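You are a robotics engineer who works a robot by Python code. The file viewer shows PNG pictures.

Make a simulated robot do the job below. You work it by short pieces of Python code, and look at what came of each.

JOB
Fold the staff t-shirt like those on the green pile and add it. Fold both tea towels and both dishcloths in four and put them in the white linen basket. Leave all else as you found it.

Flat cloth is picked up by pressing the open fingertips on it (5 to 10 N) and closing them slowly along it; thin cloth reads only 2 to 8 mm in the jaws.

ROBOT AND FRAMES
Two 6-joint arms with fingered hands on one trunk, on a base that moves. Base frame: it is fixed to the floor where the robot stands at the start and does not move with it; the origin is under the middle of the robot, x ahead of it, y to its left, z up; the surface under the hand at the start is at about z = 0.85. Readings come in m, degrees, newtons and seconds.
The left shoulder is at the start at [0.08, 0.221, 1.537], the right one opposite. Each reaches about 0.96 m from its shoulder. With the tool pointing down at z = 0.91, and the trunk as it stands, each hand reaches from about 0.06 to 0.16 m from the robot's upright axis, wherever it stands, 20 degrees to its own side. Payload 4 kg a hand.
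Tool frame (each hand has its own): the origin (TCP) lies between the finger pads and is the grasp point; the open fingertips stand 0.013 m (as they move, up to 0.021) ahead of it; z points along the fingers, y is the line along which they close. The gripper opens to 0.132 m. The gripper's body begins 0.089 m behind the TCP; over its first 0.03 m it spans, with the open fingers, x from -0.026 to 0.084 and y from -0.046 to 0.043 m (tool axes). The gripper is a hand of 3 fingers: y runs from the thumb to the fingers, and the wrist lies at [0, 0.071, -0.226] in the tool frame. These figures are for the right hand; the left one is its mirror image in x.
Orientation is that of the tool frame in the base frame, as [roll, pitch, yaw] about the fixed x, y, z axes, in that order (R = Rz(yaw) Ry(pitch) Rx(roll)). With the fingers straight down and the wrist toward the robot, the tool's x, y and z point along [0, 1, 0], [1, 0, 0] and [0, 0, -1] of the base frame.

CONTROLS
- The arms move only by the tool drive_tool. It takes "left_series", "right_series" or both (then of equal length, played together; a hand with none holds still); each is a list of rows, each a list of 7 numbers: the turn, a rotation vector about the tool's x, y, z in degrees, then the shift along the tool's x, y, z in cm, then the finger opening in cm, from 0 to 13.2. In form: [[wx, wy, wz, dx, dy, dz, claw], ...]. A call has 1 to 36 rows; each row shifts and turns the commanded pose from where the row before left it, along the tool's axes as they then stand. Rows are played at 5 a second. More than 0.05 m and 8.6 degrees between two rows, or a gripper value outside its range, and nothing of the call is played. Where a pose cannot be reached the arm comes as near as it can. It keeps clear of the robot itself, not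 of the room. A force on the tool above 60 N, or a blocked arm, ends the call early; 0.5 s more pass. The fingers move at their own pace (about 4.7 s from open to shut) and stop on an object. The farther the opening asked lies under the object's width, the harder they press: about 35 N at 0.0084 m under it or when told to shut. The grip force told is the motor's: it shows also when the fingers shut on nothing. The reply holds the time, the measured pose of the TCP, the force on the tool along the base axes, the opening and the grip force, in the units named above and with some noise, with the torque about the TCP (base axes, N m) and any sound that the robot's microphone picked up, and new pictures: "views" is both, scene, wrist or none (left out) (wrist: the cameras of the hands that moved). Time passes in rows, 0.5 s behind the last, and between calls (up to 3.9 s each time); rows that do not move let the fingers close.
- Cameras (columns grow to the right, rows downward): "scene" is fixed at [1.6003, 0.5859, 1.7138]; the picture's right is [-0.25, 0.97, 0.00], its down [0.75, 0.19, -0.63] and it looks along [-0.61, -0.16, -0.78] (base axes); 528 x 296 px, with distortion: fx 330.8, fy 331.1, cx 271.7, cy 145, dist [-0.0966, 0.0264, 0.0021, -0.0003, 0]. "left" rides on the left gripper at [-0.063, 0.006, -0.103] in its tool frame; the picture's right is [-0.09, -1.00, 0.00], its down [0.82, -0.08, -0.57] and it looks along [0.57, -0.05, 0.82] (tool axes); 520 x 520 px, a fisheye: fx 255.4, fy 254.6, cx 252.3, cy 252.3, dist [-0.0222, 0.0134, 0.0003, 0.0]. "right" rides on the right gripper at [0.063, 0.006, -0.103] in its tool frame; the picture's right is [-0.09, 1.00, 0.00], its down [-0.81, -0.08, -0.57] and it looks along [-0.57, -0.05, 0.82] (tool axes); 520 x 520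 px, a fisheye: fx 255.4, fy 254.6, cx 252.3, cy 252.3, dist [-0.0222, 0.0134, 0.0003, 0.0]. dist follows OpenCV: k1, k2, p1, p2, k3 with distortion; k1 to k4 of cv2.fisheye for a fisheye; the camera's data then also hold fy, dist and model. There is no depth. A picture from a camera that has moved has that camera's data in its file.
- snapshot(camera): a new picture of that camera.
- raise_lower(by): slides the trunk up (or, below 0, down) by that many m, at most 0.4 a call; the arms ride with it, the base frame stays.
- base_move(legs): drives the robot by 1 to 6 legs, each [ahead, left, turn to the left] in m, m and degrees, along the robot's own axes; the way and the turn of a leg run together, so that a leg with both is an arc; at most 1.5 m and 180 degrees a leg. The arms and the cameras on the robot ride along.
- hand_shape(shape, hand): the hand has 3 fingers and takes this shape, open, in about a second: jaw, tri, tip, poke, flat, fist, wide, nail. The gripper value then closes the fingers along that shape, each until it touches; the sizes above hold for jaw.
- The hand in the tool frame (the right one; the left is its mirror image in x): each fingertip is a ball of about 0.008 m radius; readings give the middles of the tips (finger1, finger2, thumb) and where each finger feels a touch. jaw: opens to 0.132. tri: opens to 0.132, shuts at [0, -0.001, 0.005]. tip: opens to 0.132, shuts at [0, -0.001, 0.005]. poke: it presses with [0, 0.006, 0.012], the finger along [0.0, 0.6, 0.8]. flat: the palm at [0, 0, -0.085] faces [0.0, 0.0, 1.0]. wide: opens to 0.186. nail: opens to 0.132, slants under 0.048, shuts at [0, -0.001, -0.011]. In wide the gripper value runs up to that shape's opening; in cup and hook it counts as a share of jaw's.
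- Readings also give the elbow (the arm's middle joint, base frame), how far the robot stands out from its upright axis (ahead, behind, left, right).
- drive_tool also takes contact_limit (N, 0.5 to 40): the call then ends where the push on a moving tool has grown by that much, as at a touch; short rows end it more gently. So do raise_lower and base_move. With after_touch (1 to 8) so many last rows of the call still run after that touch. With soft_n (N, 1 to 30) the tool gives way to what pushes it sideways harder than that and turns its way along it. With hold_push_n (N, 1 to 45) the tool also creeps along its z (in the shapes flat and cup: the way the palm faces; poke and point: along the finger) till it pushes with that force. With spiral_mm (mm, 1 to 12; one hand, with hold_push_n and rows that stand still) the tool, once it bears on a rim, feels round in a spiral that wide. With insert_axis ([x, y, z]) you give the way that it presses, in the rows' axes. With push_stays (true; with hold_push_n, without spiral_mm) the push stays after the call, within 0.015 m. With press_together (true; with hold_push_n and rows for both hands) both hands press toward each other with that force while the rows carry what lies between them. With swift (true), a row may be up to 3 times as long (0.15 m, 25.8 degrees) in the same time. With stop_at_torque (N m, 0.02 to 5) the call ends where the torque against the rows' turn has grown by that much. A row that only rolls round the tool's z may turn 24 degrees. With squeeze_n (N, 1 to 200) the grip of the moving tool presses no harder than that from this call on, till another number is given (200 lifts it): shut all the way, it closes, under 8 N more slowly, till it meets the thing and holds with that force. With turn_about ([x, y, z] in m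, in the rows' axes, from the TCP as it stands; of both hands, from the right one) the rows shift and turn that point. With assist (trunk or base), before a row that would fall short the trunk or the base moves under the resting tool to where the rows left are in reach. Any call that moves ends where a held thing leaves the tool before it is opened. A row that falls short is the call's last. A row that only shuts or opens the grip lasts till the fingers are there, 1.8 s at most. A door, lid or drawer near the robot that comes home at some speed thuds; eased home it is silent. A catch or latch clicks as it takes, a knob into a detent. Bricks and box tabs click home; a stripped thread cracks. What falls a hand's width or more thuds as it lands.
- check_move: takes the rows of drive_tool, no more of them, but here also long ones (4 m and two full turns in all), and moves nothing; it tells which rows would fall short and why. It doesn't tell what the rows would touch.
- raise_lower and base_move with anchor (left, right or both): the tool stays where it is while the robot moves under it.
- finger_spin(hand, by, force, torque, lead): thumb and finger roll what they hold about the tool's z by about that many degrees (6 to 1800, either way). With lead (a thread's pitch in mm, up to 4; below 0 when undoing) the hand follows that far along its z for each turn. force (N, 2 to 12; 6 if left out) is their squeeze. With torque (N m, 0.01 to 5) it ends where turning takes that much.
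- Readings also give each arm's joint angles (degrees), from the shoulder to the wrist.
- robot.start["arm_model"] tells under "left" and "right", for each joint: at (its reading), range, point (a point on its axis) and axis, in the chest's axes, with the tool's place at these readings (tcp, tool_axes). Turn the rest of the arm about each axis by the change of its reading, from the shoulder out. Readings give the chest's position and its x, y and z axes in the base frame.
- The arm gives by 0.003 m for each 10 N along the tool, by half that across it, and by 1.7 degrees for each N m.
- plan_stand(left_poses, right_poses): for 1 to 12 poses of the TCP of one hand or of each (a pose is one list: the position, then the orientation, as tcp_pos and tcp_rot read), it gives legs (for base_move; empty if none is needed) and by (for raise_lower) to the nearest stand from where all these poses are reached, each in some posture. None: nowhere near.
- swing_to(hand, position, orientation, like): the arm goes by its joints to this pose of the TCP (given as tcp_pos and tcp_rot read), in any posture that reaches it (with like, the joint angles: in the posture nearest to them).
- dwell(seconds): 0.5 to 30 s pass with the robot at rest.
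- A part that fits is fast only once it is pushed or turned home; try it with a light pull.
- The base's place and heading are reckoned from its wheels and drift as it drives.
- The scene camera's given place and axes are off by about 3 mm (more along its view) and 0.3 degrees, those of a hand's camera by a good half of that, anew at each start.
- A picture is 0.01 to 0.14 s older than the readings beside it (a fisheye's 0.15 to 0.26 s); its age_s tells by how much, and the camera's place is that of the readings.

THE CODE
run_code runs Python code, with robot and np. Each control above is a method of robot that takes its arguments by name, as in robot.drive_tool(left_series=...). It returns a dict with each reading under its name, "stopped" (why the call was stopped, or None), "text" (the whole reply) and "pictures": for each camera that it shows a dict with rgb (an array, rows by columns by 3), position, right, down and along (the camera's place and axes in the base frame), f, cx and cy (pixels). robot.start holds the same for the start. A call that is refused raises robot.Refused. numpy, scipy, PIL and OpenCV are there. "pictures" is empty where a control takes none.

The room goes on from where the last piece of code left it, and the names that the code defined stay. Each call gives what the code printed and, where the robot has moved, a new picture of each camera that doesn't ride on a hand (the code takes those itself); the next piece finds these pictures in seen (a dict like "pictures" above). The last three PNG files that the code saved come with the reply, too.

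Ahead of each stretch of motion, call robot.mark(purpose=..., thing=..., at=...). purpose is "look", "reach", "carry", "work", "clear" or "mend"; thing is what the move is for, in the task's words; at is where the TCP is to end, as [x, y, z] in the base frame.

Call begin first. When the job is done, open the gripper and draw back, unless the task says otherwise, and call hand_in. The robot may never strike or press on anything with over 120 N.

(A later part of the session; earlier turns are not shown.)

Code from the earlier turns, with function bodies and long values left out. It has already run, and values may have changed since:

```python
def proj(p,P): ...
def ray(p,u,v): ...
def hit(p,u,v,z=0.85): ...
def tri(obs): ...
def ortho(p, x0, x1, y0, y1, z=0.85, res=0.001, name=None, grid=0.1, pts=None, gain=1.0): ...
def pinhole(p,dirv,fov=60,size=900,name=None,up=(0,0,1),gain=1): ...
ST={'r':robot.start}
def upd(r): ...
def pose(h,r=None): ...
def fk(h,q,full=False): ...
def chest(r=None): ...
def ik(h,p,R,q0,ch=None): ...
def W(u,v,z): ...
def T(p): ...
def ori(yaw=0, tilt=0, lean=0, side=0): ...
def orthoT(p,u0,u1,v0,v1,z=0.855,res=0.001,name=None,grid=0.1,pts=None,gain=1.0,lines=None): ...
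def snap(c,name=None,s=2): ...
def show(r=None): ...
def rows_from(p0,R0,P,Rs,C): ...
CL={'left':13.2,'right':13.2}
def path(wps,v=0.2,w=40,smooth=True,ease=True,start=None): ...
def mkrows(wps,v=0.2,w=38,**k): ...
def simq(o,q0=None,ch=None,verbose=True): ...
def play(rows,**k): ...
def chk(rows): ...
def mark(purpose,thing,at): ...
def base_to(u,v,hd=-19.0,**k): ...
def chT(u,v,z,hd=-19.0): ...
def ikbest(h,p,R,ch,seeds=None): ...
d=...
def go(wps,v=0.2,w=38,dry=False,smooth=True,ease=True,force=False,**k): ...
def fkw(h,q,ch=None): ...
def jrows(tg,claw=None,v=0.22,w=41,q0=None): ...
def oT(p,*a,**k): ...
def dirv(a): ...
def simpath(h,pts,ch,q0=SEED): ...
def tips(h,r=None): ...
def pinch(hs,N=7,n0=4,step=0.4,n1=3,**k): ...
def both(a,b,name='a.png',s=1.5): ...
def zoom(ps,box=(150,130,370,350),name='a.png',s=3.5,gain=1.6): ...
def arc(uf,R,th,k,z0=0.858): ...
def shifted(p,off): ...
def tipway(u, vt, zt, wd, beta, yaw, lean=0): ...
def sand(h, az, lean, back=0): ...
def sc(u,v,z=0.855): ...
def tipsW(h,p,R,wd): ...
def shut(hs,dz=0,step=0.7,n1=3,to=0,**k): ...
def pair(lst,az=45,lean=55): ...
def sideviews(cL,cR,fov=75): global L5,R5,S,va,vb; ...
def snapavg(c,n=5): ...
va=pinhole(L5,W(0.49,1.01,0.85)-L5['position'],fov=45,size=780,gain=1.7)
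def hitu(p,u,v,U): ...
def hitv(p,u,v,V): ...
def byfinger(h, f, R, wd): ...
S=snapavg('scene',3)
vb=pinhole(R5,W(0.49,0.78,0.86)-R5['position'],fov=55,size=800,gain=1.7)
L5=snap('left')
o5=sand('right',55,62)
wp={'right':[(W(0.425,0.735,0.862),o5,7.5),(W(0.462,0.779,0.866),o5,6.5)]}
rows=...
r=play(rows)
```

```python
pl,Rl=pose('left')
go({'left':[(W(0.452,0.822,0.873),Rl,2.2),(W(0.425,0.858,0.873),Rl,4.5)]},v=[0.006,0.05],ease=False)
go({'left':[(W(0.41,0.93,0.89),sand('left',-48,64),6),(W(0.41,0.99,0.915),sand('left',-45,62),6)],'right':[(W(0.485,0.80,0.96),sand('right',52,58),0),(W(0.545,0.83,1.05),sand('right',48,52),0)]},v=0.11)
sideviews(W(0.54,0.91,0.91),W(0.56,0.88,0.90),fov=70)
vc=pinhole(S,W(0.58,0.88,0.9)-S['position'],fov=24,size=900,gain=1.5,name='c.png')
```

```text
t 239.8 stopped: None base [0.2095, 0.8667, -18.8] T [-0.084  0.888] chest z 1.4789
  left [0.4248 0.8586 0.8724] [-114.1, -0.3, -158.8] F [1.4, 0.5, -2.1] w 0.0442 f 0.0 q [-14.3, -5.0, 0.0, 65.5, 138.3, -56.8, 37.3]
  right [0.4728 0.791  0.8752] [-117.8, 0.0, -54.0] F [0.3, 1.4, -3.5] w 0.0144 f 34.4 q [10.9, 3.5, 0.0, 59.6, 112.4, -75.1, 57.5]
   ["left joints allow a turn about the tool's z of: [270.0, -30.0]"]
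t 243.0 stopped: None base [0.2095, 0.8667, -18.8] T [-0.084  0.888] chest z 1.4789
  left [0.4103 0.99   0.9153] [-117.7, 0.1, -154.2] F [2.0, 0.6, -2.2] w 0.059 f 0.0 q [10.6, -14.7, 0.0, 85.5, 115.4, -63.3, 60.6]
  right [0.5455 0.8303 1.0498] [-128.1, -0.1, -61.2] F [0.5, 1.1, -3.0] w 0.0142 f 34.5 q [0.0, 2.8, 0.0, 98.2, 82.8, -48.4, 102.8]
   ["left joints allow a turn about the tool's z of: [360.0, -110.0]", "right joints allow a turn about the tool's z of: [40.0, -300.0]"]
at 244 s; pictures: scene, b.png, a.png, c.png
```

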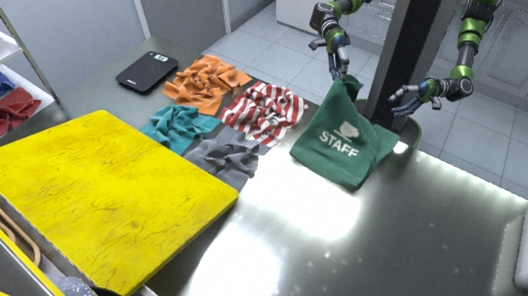

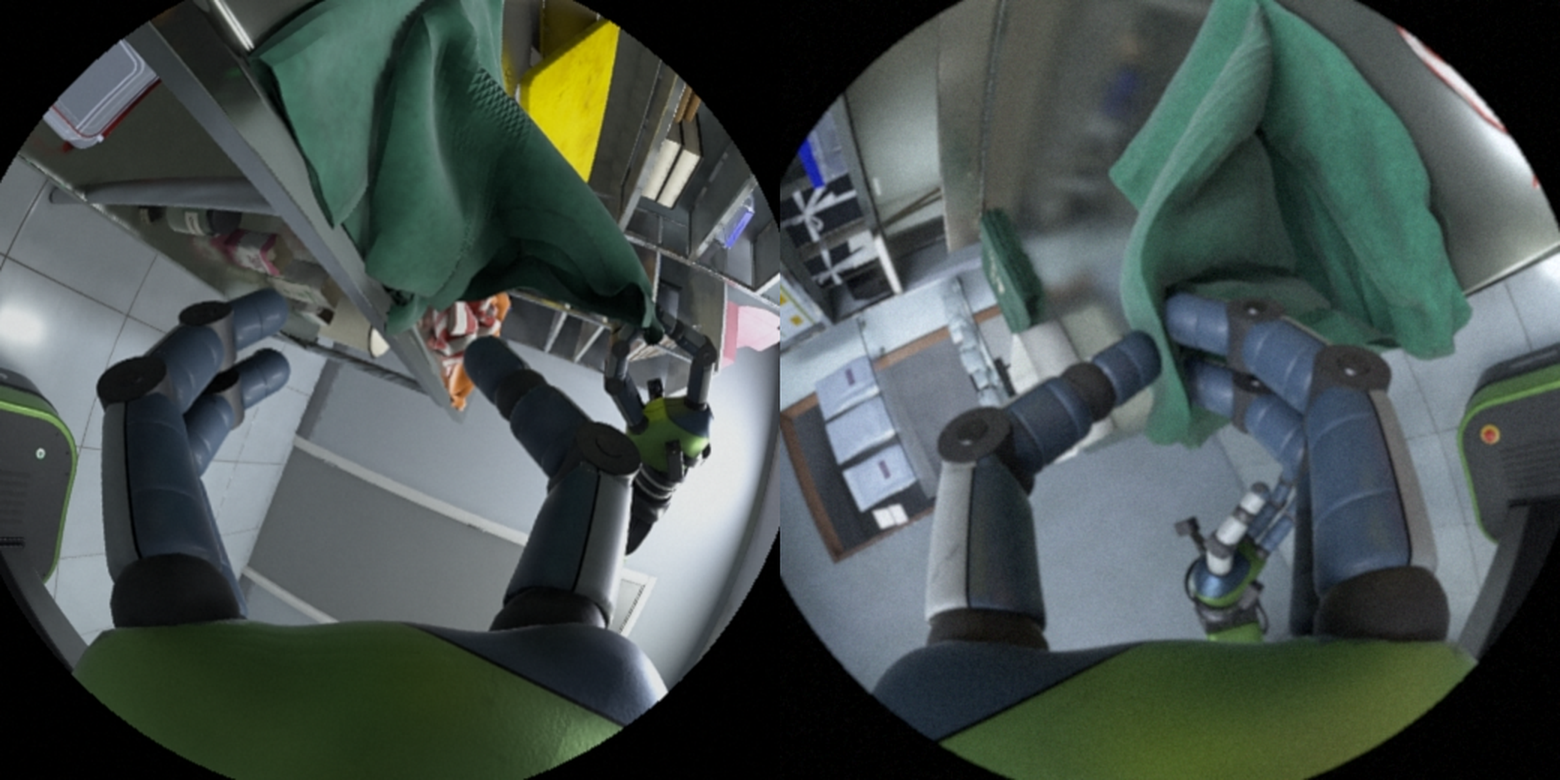

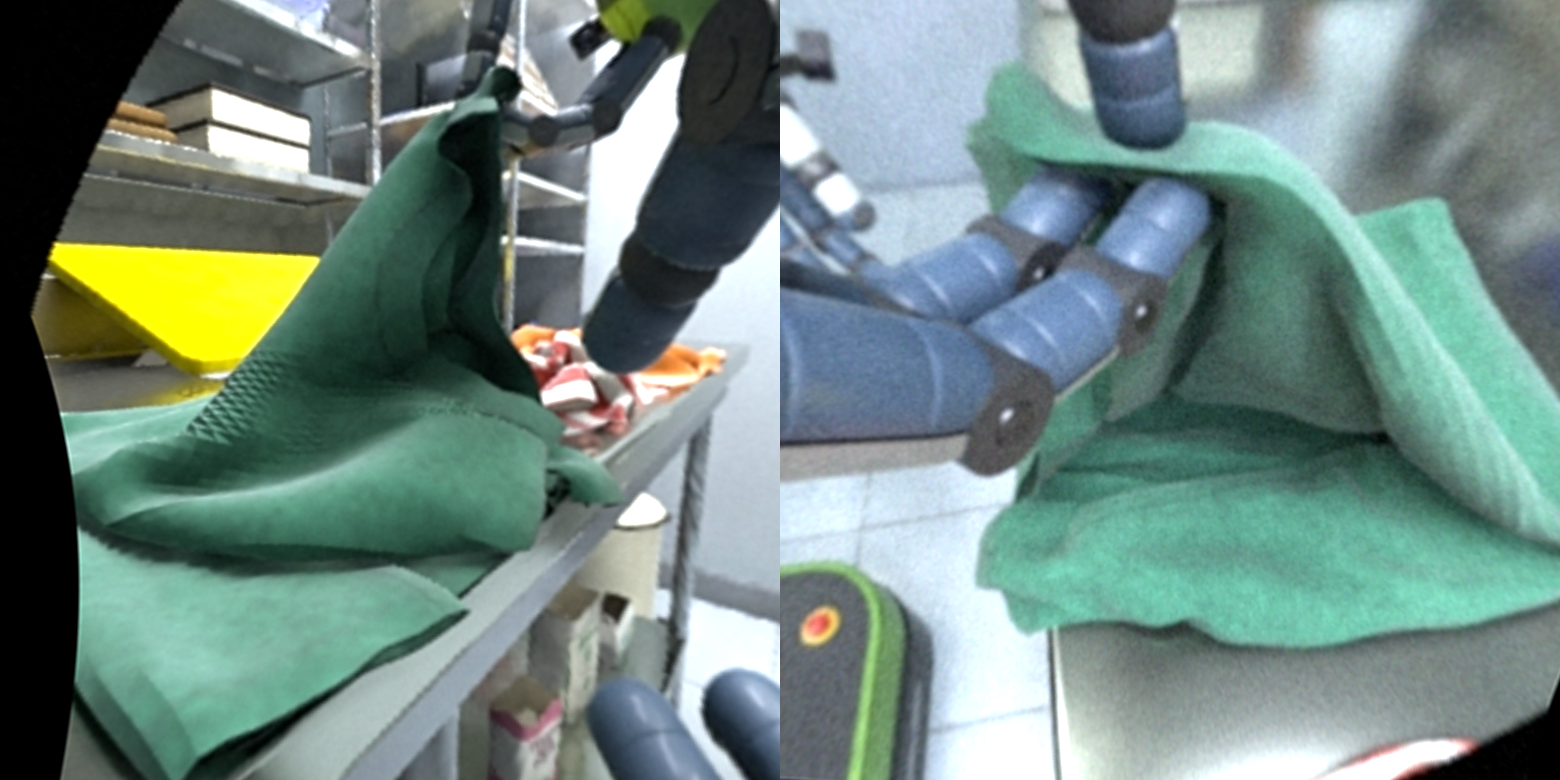

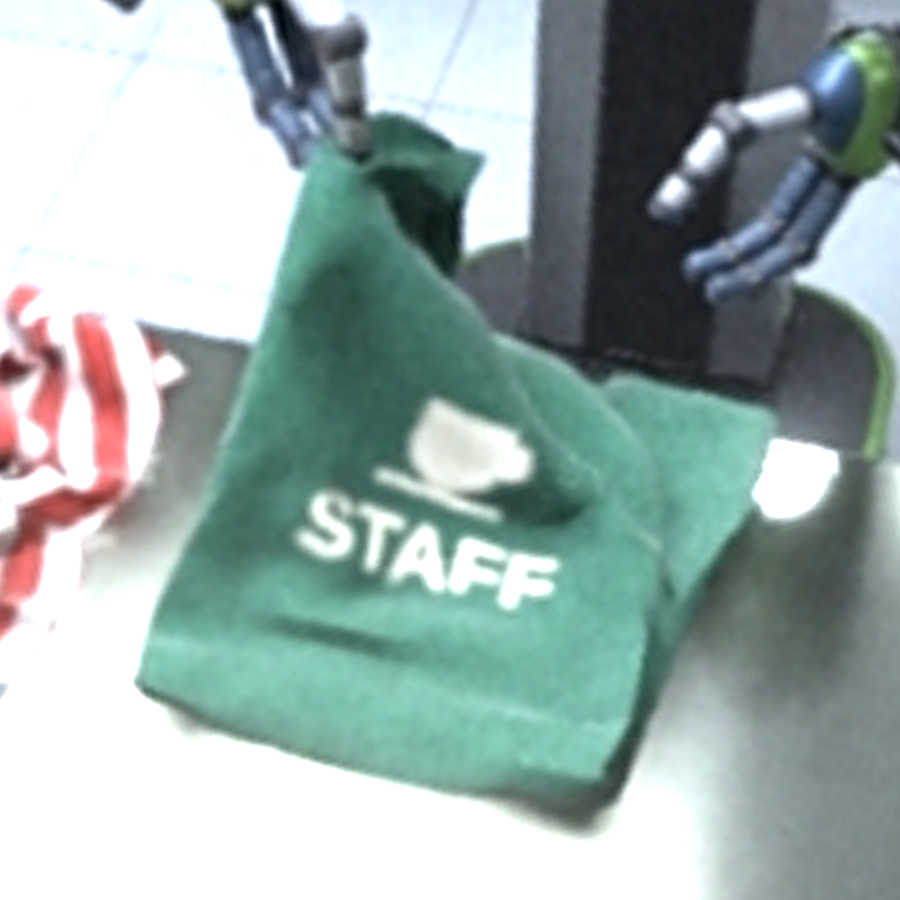

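```python
for z in (0.856,0.862):
    print(z,[np.round(T(hit(va,u,v,z)),3).tolist() for u,v in [(530,548),(400,557),(250,560),(90,525),(470,610),(400,568),(180,775)]])
print([np.round(hitu(va,u,v,0.485),3).tolist() for u,v in [(545,500),(545,440),(565,425),(540,400)]])
for nm,obs in [('arch',[(va,545,440),(vc,497,335)]),('arch2',[(va,430,420),(vc,575,375)]),('corner',[(va,530,548),(vb,238,497)]),('col',[(va,565,425),(vc,497,335)])]:
    X,e=tri(obs); print(nm,np.round(T(X),3),e)
print(T(L5['position']))
```

```text
0.856 [[0.471, 0.909, 0.856], [0.506, 0.946, 0.856], [0.548, 0.983, 0.856], [0.626, 1.006, 0.856], [0.468, 0.96, 0.856], [0.501, 0.953, 0.856], [0.485, 1.05, 0.856]]
0.862 [[0.466, 0.921, 0.862], [0.499, 0.955, 0.862], [0.539, 0.99, 0.862], [0.612, 1.012, 0.862], [0.464, 0.968, 0.862], [0.495, 0.961, 0.862], [0.48, 1.052, 0.862]]
[[0.485, 0.863, 0.857], [0.485, 0.867, 0.887], [0.485, 0.844, 0.889], [0.485, 0.875, 0.907]]
arch [0.479 0.881 0.891] [array([-0.1,  0.1]), array([-0. , -0.1])]
arch2 [0.508 0.93  0.903] [array([-6.6,  5.5]), array([-2.4, -5.5])]
corner [0.481 0.872 0.837] [array([12.2,  1.6]), array([ 9.4, -5. ])]
col [0.476 0.879 0.895] [array([-9.5,  8.2]), array([-2.3, -9. ])]
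[0.38923532 1.09952639 0.9582    ]
at 244 s; pictures: none, as the robot has not moved
```

```python
o6=ori(140,0,24)
mark('mend','staff t-shirt',W(0.487,0.898,0.884))
go({'left':[(W(0.455,0.93,0.94),ori(145,0,35,-10),4.5),(W(0.480,0.902,0.915),o6,4.2),(W(0.488,0.900,0.883),o6,4.2)]},v=[0.12,0.1,0.05])
print(tips('left'))
sideviews(W(0.49,0.89,0.88),W(0.50,0.89,0.89),fov=60)
```

```text
t 246.7 stopped: None base [0.2095, 0.8667, -18.8] T [-0.084  0.888] chest z 1.4789
  left [0.4886 0.8999 0.8829] [-161.2, 15.3, -146.3] F [0.7, 0.6, -1.2] w 0.0413 f 0.0 q [-25.1, 0.7, 0.0, 89.5, 5.0, -30.3, 156.4]
  right [0.5455 0.8299 1.0494] [-128.1, -0.1, -61.2] F [-0.3, 1.8, -3.6] w 0.0142 f 35.3 q [0.0, 2.7, 0.0, 98.3, 82.9, -48.4, 102.7]
   ["left joints allow a turn about the tool's z of: [340.0, 0.0]"]
[[0.47749363 0.9280306  0.87244329]
 [0.46369264 0.90933587 0.86566318]
 [0.51128565 0.88112242 0.88889023]]
at 247 s; pictures: scene, b.png, a.png
```

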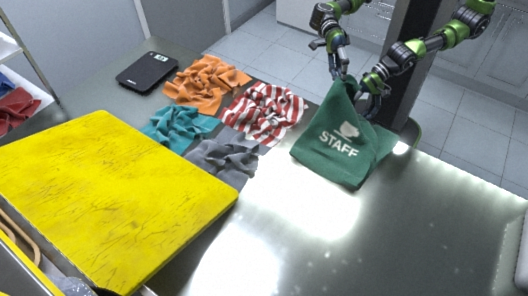

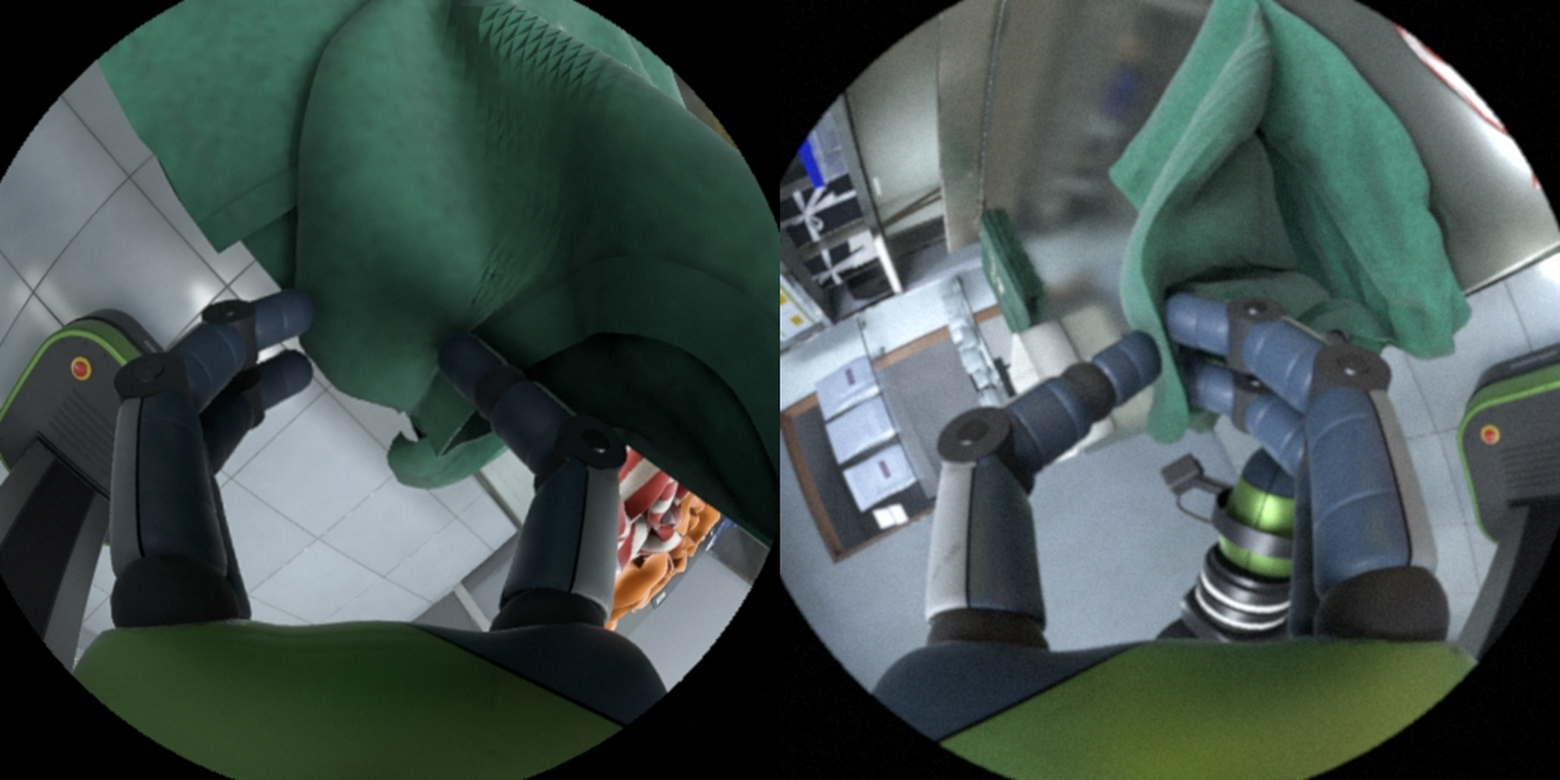

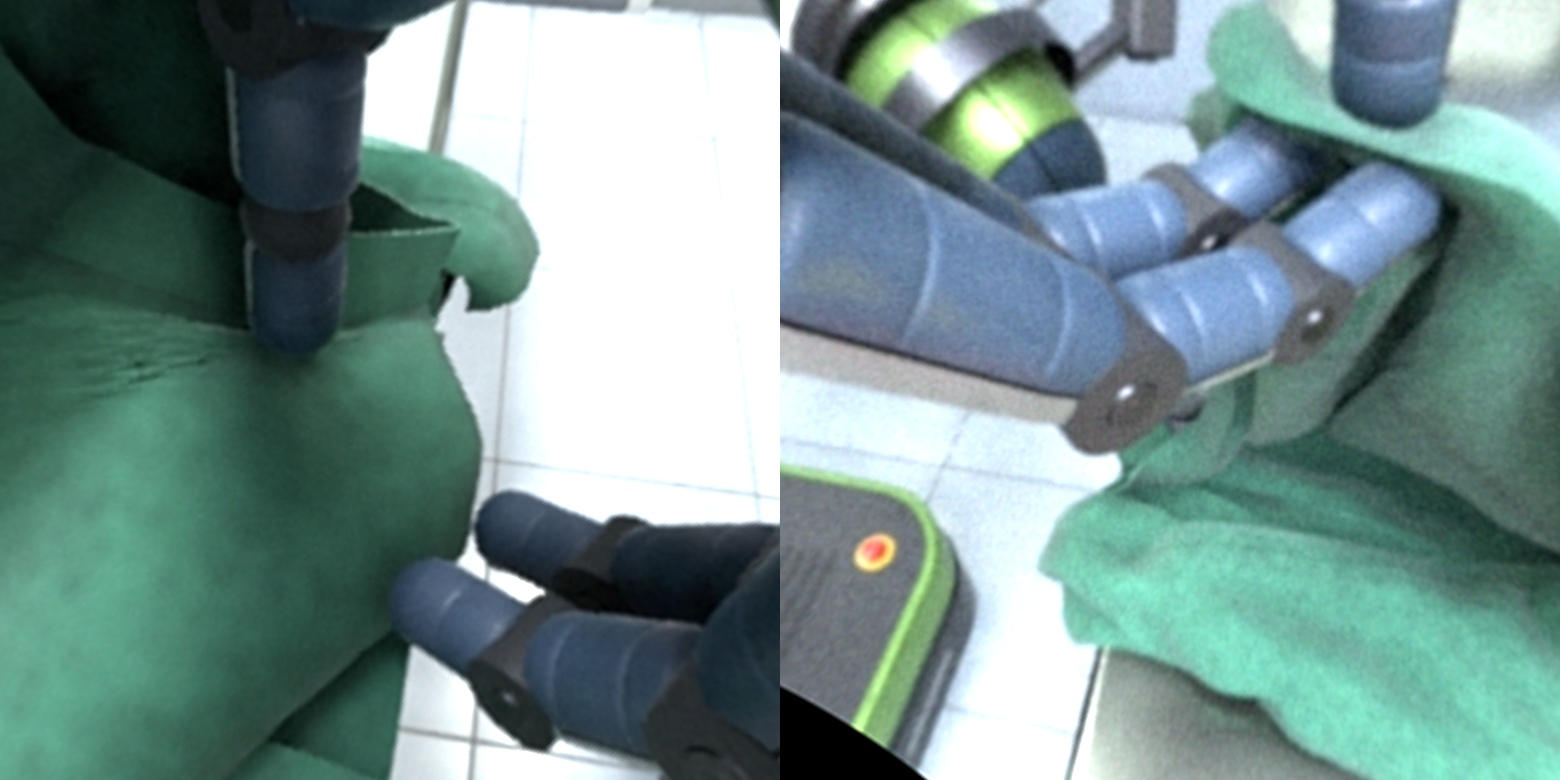

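```python
import inspect
print(show(ST['r']))
print(CL)
```

```text
t 246.7 stopped: None base [0.2095, 0.8667, -18.8] T [-0.084  0.888] chest z 1.4789
  left [0.4886 0.8999 0.8829] [-161.2, 15.3, -146.3] F [0.7, 0.6, -1.2] w 0.0413 f 0.0 q [-25.1, 0.7, 0.0, 89.5, 5.0, -30.3, 156.4]
  right [0.5455 0.8299 1.0494] [-128.1, -0.1, -61.2] F [-0.3, 1.8, -3.6] w 0.0142 f 35.3 q [0.0, 2.7, 0.0, 98.3, 82.9, -48.4, 102.7]
   ["left joints allow a turn about the tool's z of: [340.0, 0.0]"]
None
{'left': 4.2, 'right': 0.0}
at 247 s; pictures: none, as the robot has not moved
```

```python
from PIL import Image
S=snapavg('scene',3); L=snapavg('left',2); Rr=snapavg('right',2)
Image.fromarray(np.clip(S['rgb'],0,255).astype(np.uint8)).resize((1056,592),Image.LANCZOS).save('s.png')
both(L,Rr,'lr.png')
orthoT(S,0.35,1.3,0.6,1.9,z=0.86,res=0.0012,name='o.png')
```

```text
at 247 s; pictures: s.png, lr.png, o.png
```

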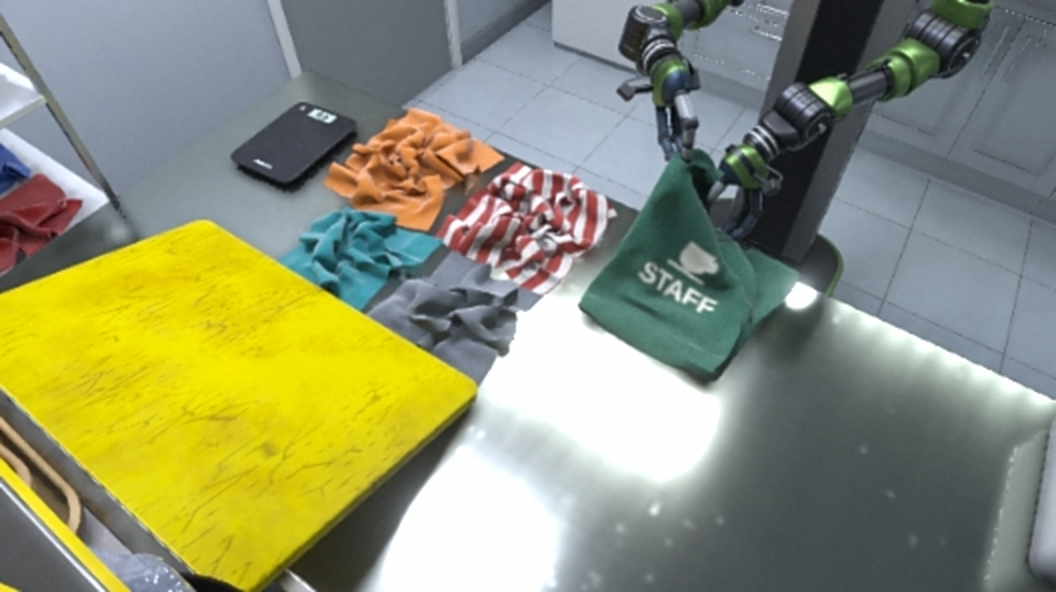

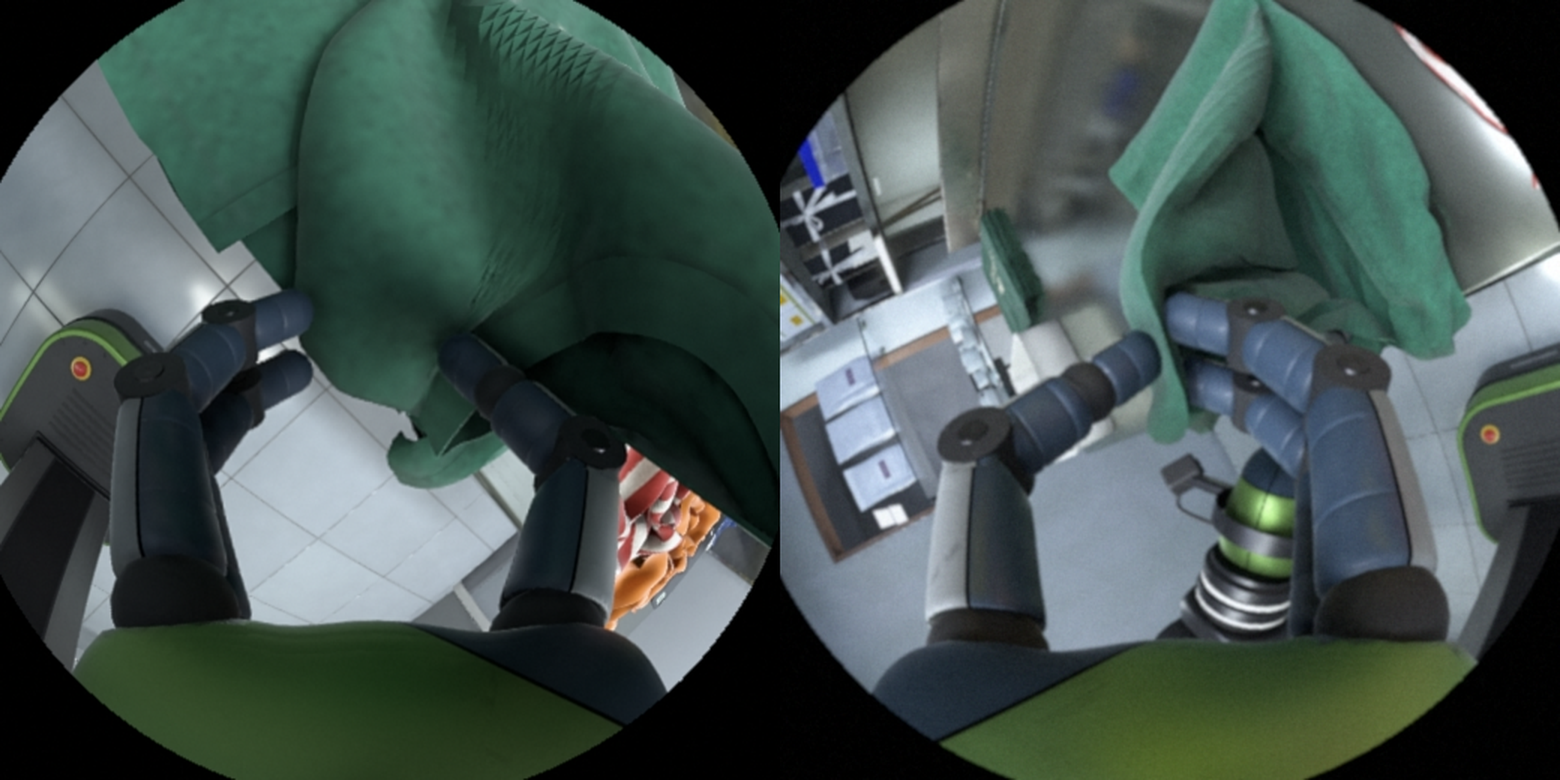

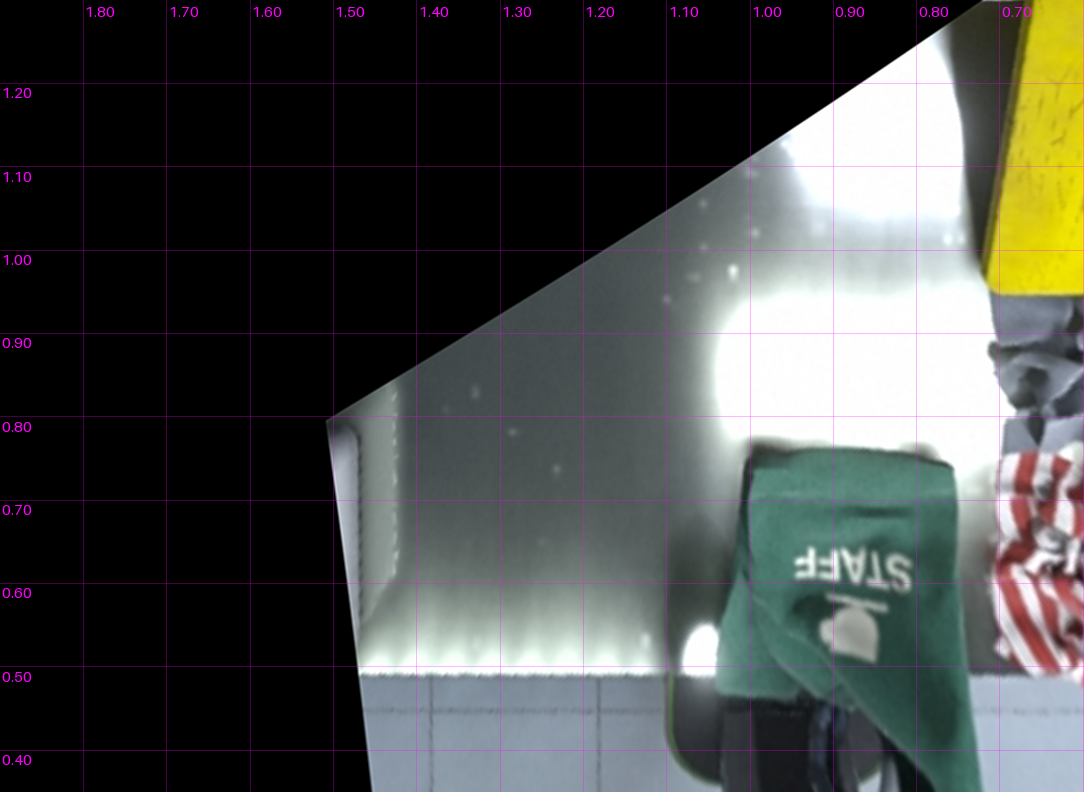

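```python
pL,RL=pose('left')
print(T(pL), tips('left'))
mark('mend','staff t-shirt',W(0.495,0.900,0.882))
d=RL.T@(W(0.495,0.900,0.882)-pL)*100
rows={'left':[[0,0,0,d[0]/2,d[1]/2,d[2]/2,4.2],[0,0,0,d[0]/2,d[1]/2,d[2]/2,3.4]]+[[0,0,0,0,0,0,c] for c in (2.4,1.4,0.5,0,0)]}
r=play(rows)
L=snap('left'); S=snap('scene')
both(L,snap('right'),'lr.png')
```

```text
[0.48863848 0.89991371 0.8829    ] [[0.47749363 0.9280306  0.87244329]
 [0.46369264 0.90933587 0.86566318]
 [0.51128565 0.88112242 0.88889023]]
Traceback (most recent call last):
  File "code83", line 4, in <module>
    d=RL.T@(W(0.495,0.900,0.882)-pL)*100
      ^^^^
AttributeError: 'scipy.spatial.transform._rotation.Rotation' object has no attribute 'T'
at 247 s; pictures: none, as the robot has not moved
```

```python
d=RL.inv().apply(W(0.495,0.900,0.882)-pL)*100
rows={'left':[[0,0,0,d[0]/2,d[1]/2,d[2]/2,4.2],[0,0,0,d[0]/2,d[1]/2,d[2]/2,3.4]]+[[0,0,0,0,0,0,c] for c in (2.4,1.4,0.5,0,0)]}
print(mkrows({'left':[(W(0.495,0.900,0.882),RL,3.4)]}))
```

```text
({'left': [[0.0, 0.0, 0.0, -0.35471036197452566, -0.41275281692669163, 0.3415846859937543, 3.4]]}, {'left': (array([0.755 , 0.6918, 0.8829]), Rotation.from_matrix(array([[-0.80246752, -0.45449599,  0.38662549],
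                            [-0.53517931,  0.83475119, -0.12951278],
                            [-0.26387305, -0.31084377, -0.91309757]])), array([[0.76104303, 0.68981048, 0.882     ]]), Rotation.from_matrix(array([[[-0.80246752, -0.45449599,  0.38662549],
                             [-0.53517931,  0.83475119, -0.12951278],
                             [-0.26387305, -0.31084377, -0.91309757]]])), array([3.4]))})
at 247 s; pictures: none, as the robot has not moved
```

```python
r=play(rows)
L=snap('left'); S=snap('scene')
both(L,snap('right'),'lr.png')
print(CL)
```

```text
{'left': 0, 'right': 0.0}
at 250 s; pictures: scene, lr.png
```

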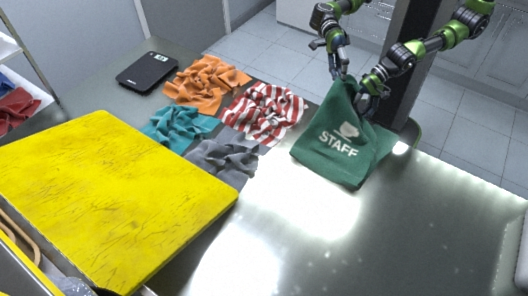

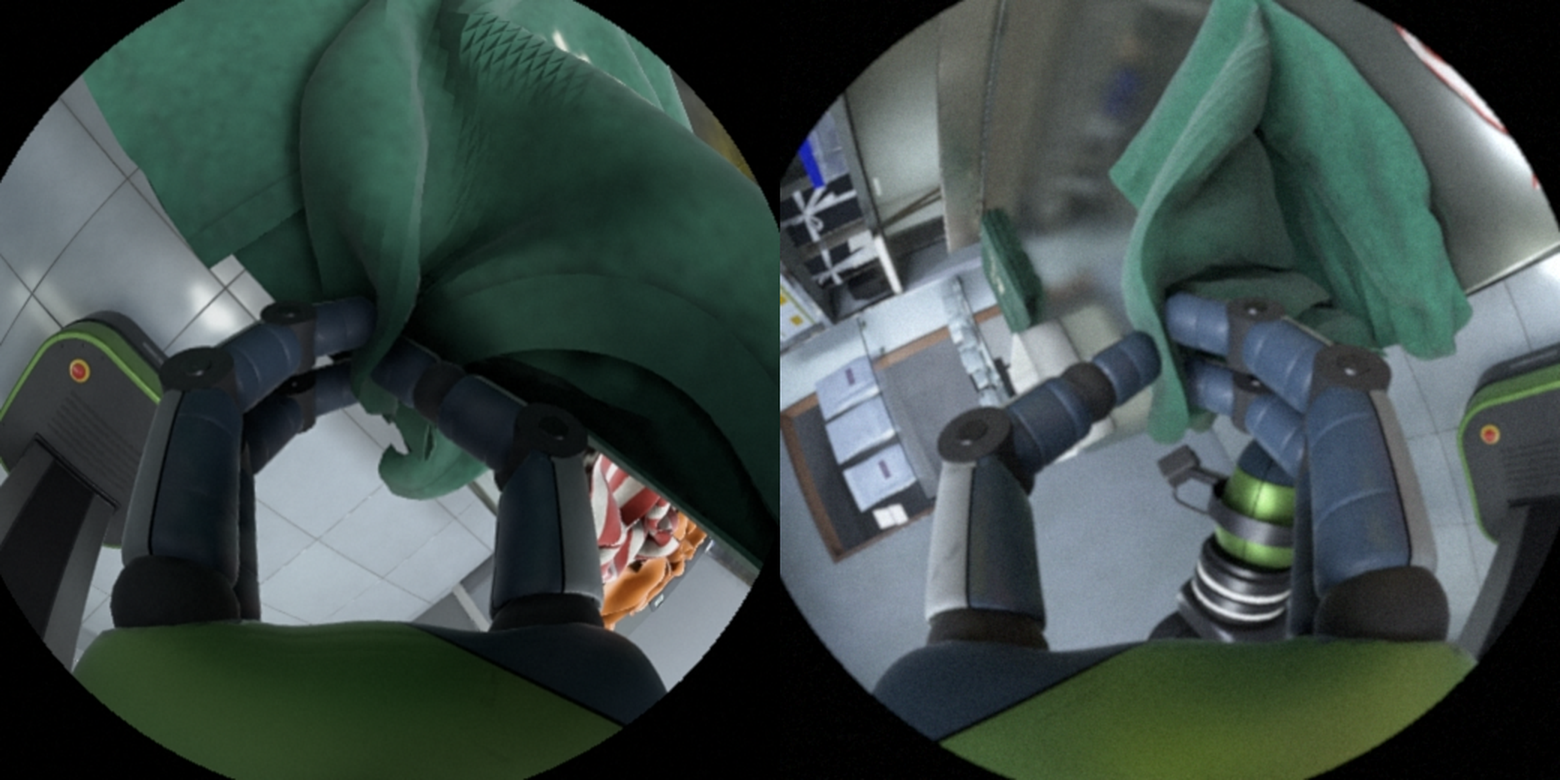

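```python
show(ST['r'])
o7=ori(125,0,24)
mark('mend','staff t-shirt',W(0.495,0.99,0.965))
wp={'left':[(W(0.497,0.925,0.935),ori(135,0,24),0),(W(0.495,0.985,0.965),o7,0)],
    'right':[(W(0.525,0.812,1.02),sand('right',50,55),0),(W(0.50,0.792,0.97),sand('right',52,58),0)]}
r=go(wp,v=0.12)
show(r)
L=snap('left'); Rr=snap('right'); S=snapavg('scene',2)
both(L,Rr,'lr.png')
Image.fromarray(np.clip(S['rgb'],0,255).astype(np.uint8)[20:220,250:450]).resize((1000,1000),Image.LANCZOS).save('s.png')
```

```text
t 249.7 stopped: None base [0.2095, 0.8667, -18.8] T [-0.084  0.888] chest z 1.4789
  left [0.4948 0.9002 0.8817] [-161.2, 15.3, -146.3] F [1.4, 0.9, -1.7] w 0.0115 f 34.5 q [-24.7, 1.6, 0.0, 88.3, 5.8, -30.0, 155.5]
  right [0.5454 0.83   1.0494] [-128.1, -0.1, -61.2] F [0.0, 1.6, -3.8] w 0.0142 f 34.8 q [0.0, 2.7, 0.0, 98.3, 82.9, -48.4, 102.7]
   ['left_mean force: [1.41, 1.08, -1.64]', 'right_mean force: [0.12, 1.56, -3.61]', "left joints allow a turn about the tool's z of: [340.0, 0.0]"]
t 252.7 stopped: None base [0.2095, 0.8667, -18.8] T [-0.084  0.888] chest z 1.4789
  left [0.495  0.9845 0.9653] [-165.5, 19.6, -161.8] F [1.1, 0.4, -1.9] w 0.0115 f 35.1 q [-10.0, -0.8, 0.0, 105.8, 29.5, -55.6, 121.7]
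  right [0.5003 0.7921 0.9704] [-122.3, 0.0, -56.8] F [0.6, 1.2, -2.8] w 0.0142 f 34.5 q [8.6, -1.2, 0.0, 85.6, 101.9, -62.2, 79.3]
   ["left joints allow a turn about the tool's z of: [90.0, -30.0]", "right joints allow a turn about the tool's z of: [50.0, -280.0]"]
t 252.7 stopped: None base [0.2095, 0.8667, -18.8] T [-0.084  0.888] chest z 1.4789
  left [0.495  0.9845 0.9653] [-165.5, 19.6, -161.8] F [1.1, 0.4, -1.9] w 0.0115 f 35.1 q [-10.0, -0.8, 0.0, 105.8, 29.5, -55.6, 121.7]
  right [0.5003 0.7921 0.9704] [-122.3, 0.0, -56.8] F [0.6, 1.2, -2.8] w 0.0142 f 34.5 q [8.6, -1.2, 0.0, 85.6, 101.9, -62.2, 79.3]
   ["left joints allow a turn about the tool's z of: [90.0, -30.0]", "right joints allow a turn about the tool's z of: [50.0, -280.0]"]
at 253 s; pictures: scene, lr.png, s.png
```

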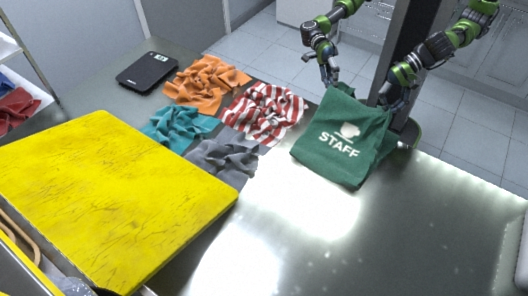

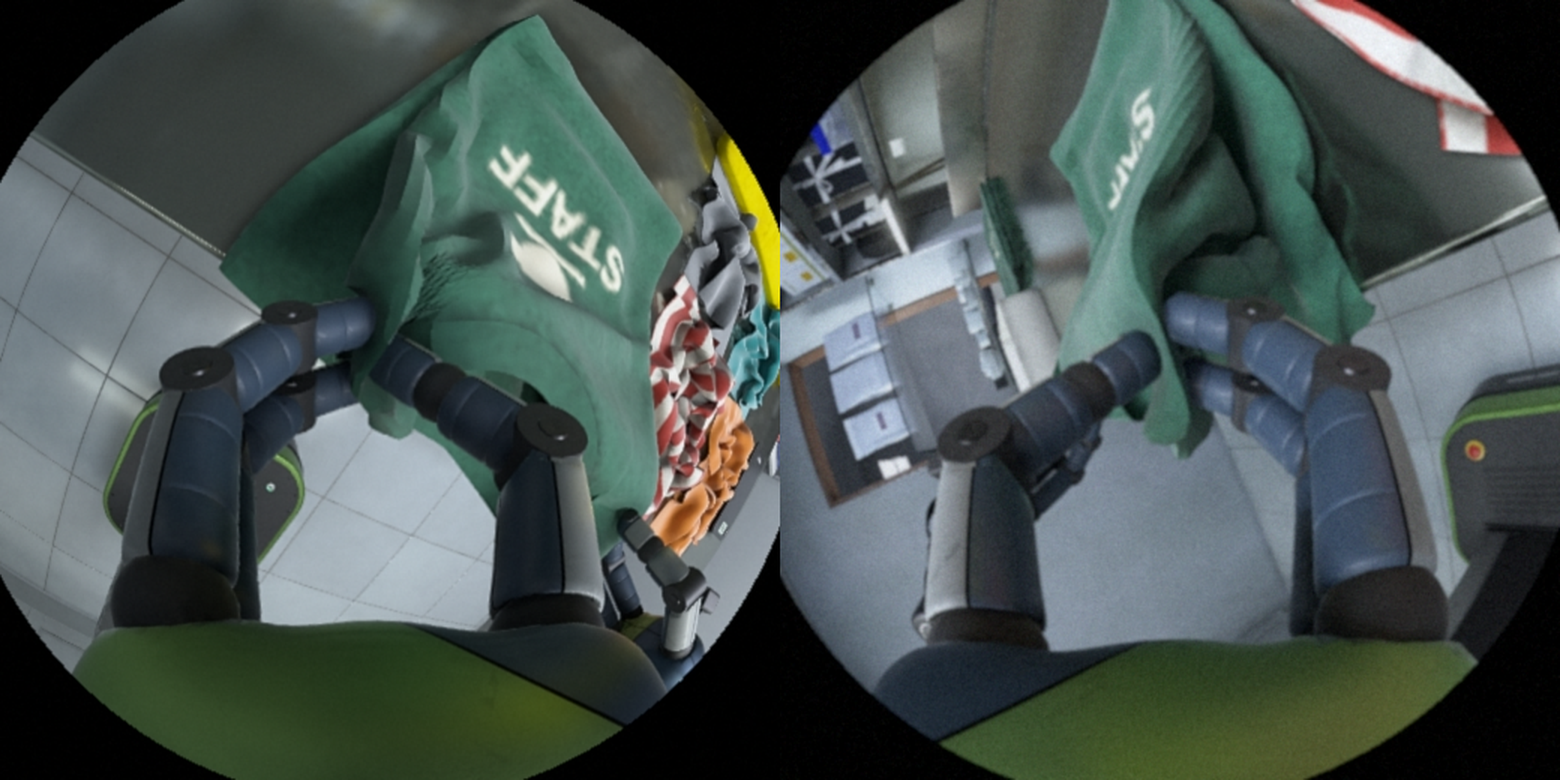

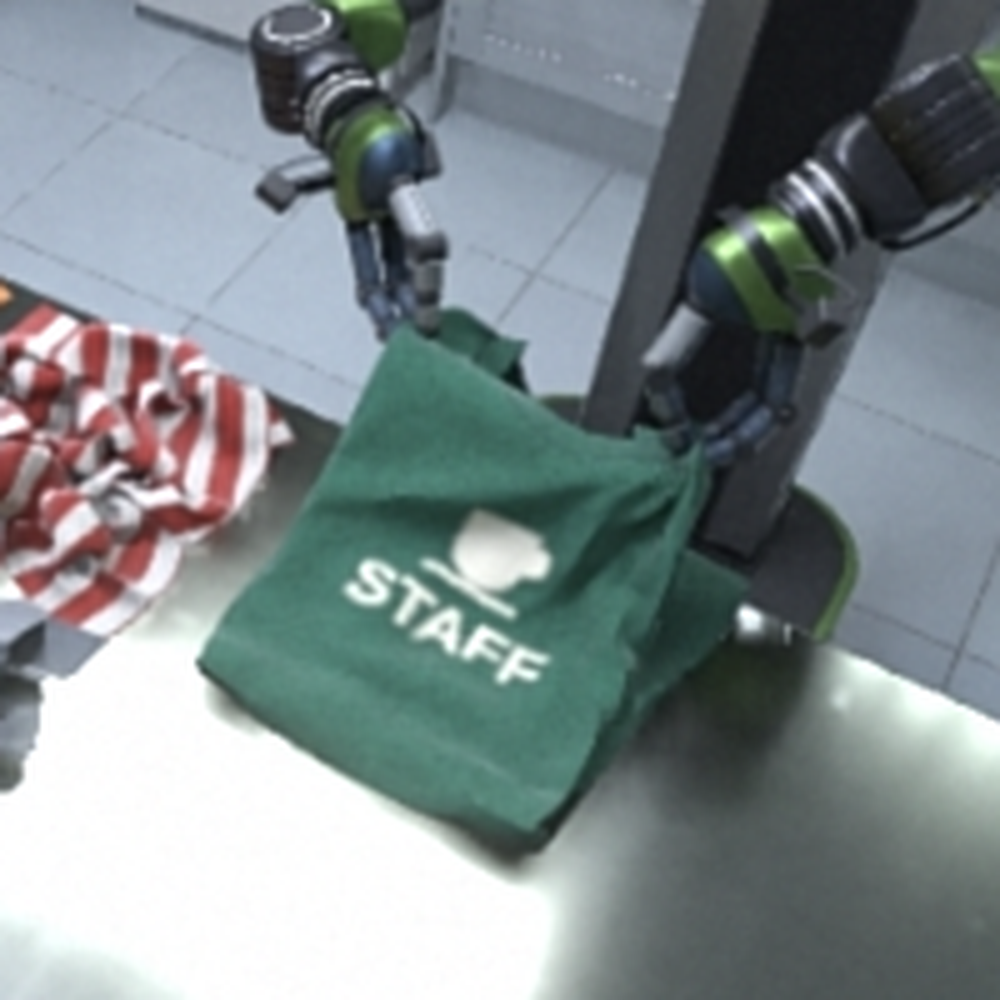

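```python
pinhole(L,W(0.58,0.93,0.89)-np.array(L['position']),fov=95,size=1000,name='a.png',gain=1.5)
pinhole(Rr,W(0.56,0.85,0.89)-np.array(Rr['position']),fov=95,size=1000,name='b.png',gain=1.5)
print(T(L['position']),T(Rr['position']))
```

```text
[0.49733944 1.02453607 1.0788    ] [0.49356486 0.68257676 1.0197    ]
at 253 s; pictures: a.png, b.png
```

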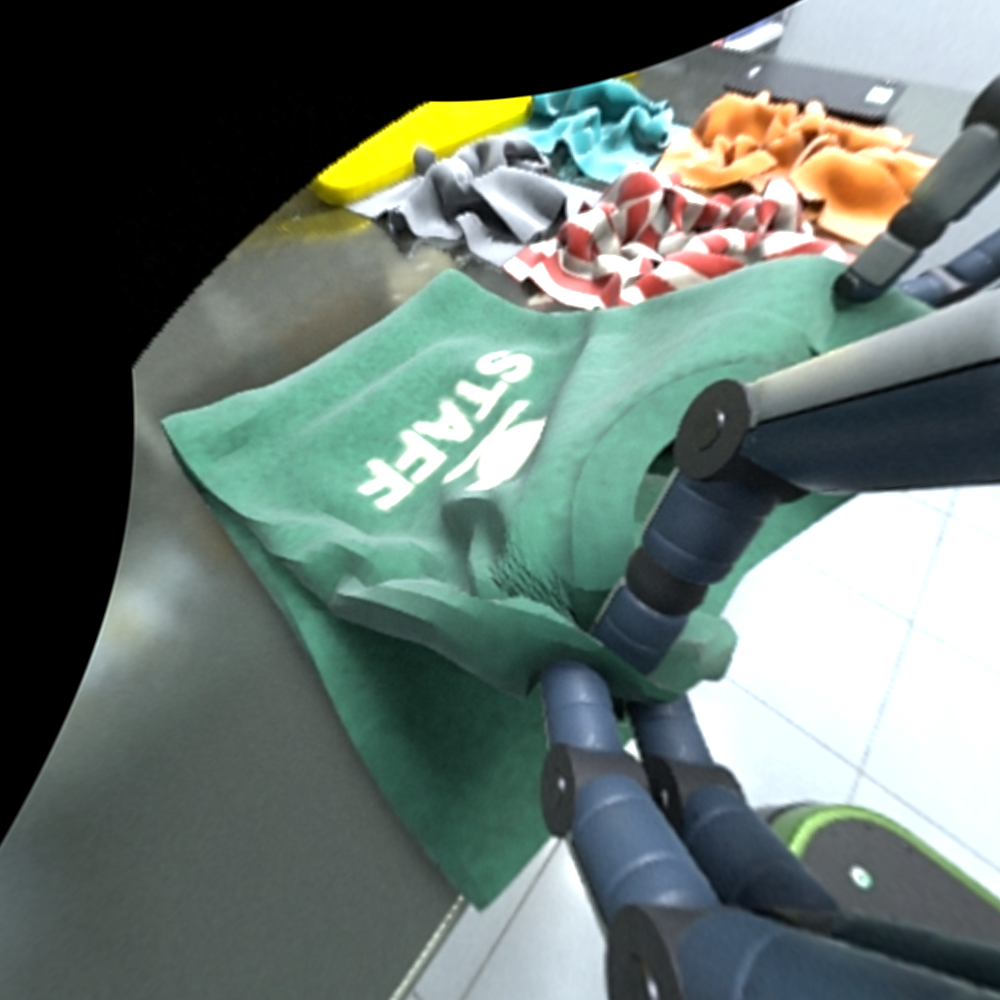

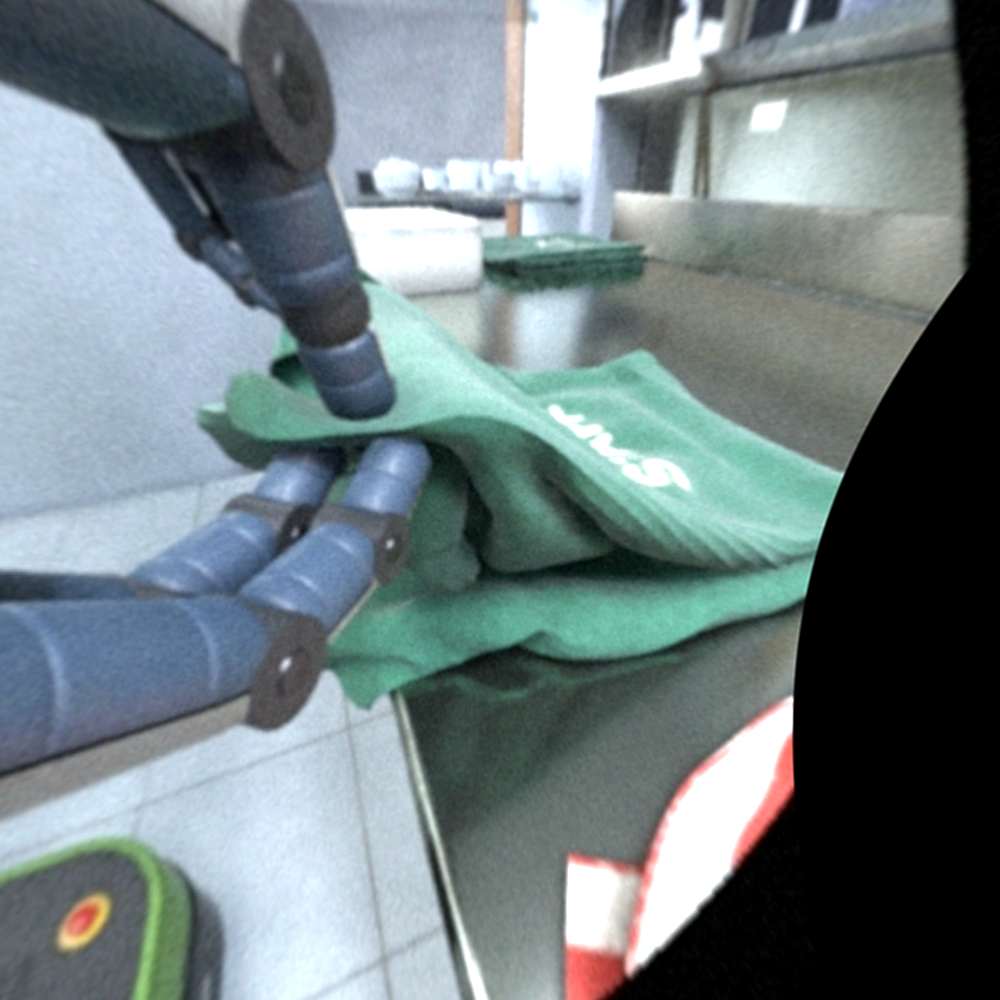

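```python
sL=sand('left',-55,55)
print(np.degrees((pose('left')[1].inv()*sL).magnitude()))
mid=pose('left')[1]*type(sL).from_rotvec((pose('left')[1].inv()*sL).as_rotvec()*0.65)
wp={'left':[(W(0.478,1.005,0.945),mid,0),(W(0.458,1.012,0.885),sL,0),(W(0.418,1.012,0.874),sL,0)],
    'right':[(W(0.492,0.791,0.945),sand('right',53,59),0),(W(0.474,0.791,0.885),sand('right',55,60),0),(W(0.434,0.791,0.874),sand('right',55,60),0)]}
r=go(wp,v=0.1,dry=True)
print(r if not isinstance(r,dict) else r.keys())
for h in wp:
    for p,R,c in wp[h]: print(h,np.round(tipsW(h,p,R,0.012),3).tolist())
```

```text
45.203102937238285
left n 11 worst 0.0 qend [ 17.  -6.   0.  75. 102. -75.  67.] min [ -8.  -6.   0.  72.  36. -75.  67.] max [ 17.  -1.   0. 105. 102. -55. 118.]
right n 11 worst 0.0 qend [ 12.  -3.   0.  68. 109. -74.  61.] min [  9.  -3.   0.  64. 102. -74.  60.] max [ 12.   3.   0.  84. 110. -62.  79.]
every row is in reach
left fingertips at the last pose, as now bent (base frame): [[0.735, 0.827, 0.867], [0.712, 0.82, 0.867], [0.725, 0.819, 0.879]]
right fingertips at the last pose, as now bent (base frame): [[0.674, 0.597, 0.864], [0.659, 0.616, 0.863], [0.671, 0.61, 0.88]]
None
left [[0.79, 0.802, 0.937], [0.768, 0.794, 0.935], [0.782, 0.786, 0.948]]
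left [[0.774, 0.812, 0.875], [0.751, 0.806, 0.875], [0.765, 0.8, 0.89]]
left [[0.736, 0.825, 0.864], [0.713, 0.819, 0.864], [0.727, 0.813, 0.879]]
right [[0.729, 0.578, 0.935], [0.716, 0.597, 0.935], [0.729, 0.592, 0.95]]
right [[0.713, 0.584, 0.875], [0.698, 0.603, 0.875], [0.712, 0.598, 0.89]]
right [[0.675, 0.597, 0.864], [0.661, 0.616, 0.864], [0.674, 0.611, 0.879]]
at 258 s; pictures: scene
```

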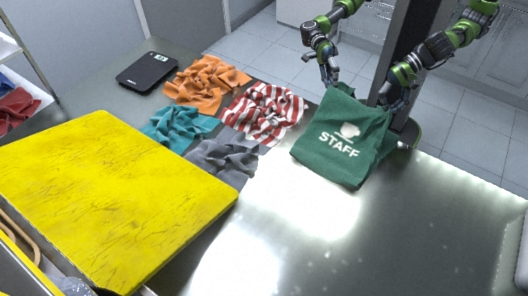

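```python
mark('work','staff t-shirt',W(0.426,0.90,0.874))
r=go(wp,v=0.1)
L=snap('left'); Rr=snap('right'); S=snapavg('scene',2)
pinhole(L,W(0.52,0.98,0.86)-np.array(L['position']),fov=95,size=900,name='a.png',gain=1.5)
pinhole(Rr,W(0.52,0.82,0.86)-np.array(Rr['position']),fov=95,size=900,name='b.png',gain=1.5)
orthoT(S,0.3,0.9,0.6,1.2,z=0.865,res=0.0007,name='o.png',grid=0.05)
```

```text
t 260.6 stopped: None base [0.2095, 0.8667, -18.8] T [-0.084  0.888] chest z 1.4789
  left [0.4182 1.0122 0.8739] [-125.5, -0.1, -163.6] F [1.4, 0.7, -1.5] w 0.0108 f 34.8 q [16.7, -6.6, 0.0, 76.3, 101.1, -74.1, 67.4]
  right [0.4344 0.7921 0.8738] [-119.8, -0.2, -54.0] F [0.8, 1.9, -2.9] w 0.0139 f 34.8 q [11.8, -3.3, 0.0, 68.7, 109.6, -73.9, 60.2]
   ["left joints allow a turn about the tool's z of: [260.0, -70.0]", "right joints allow a turn about the tool's z of: [70.0, -260.0]"]
at 261 s; pictures: scene, a.png, b.png, o.png
```

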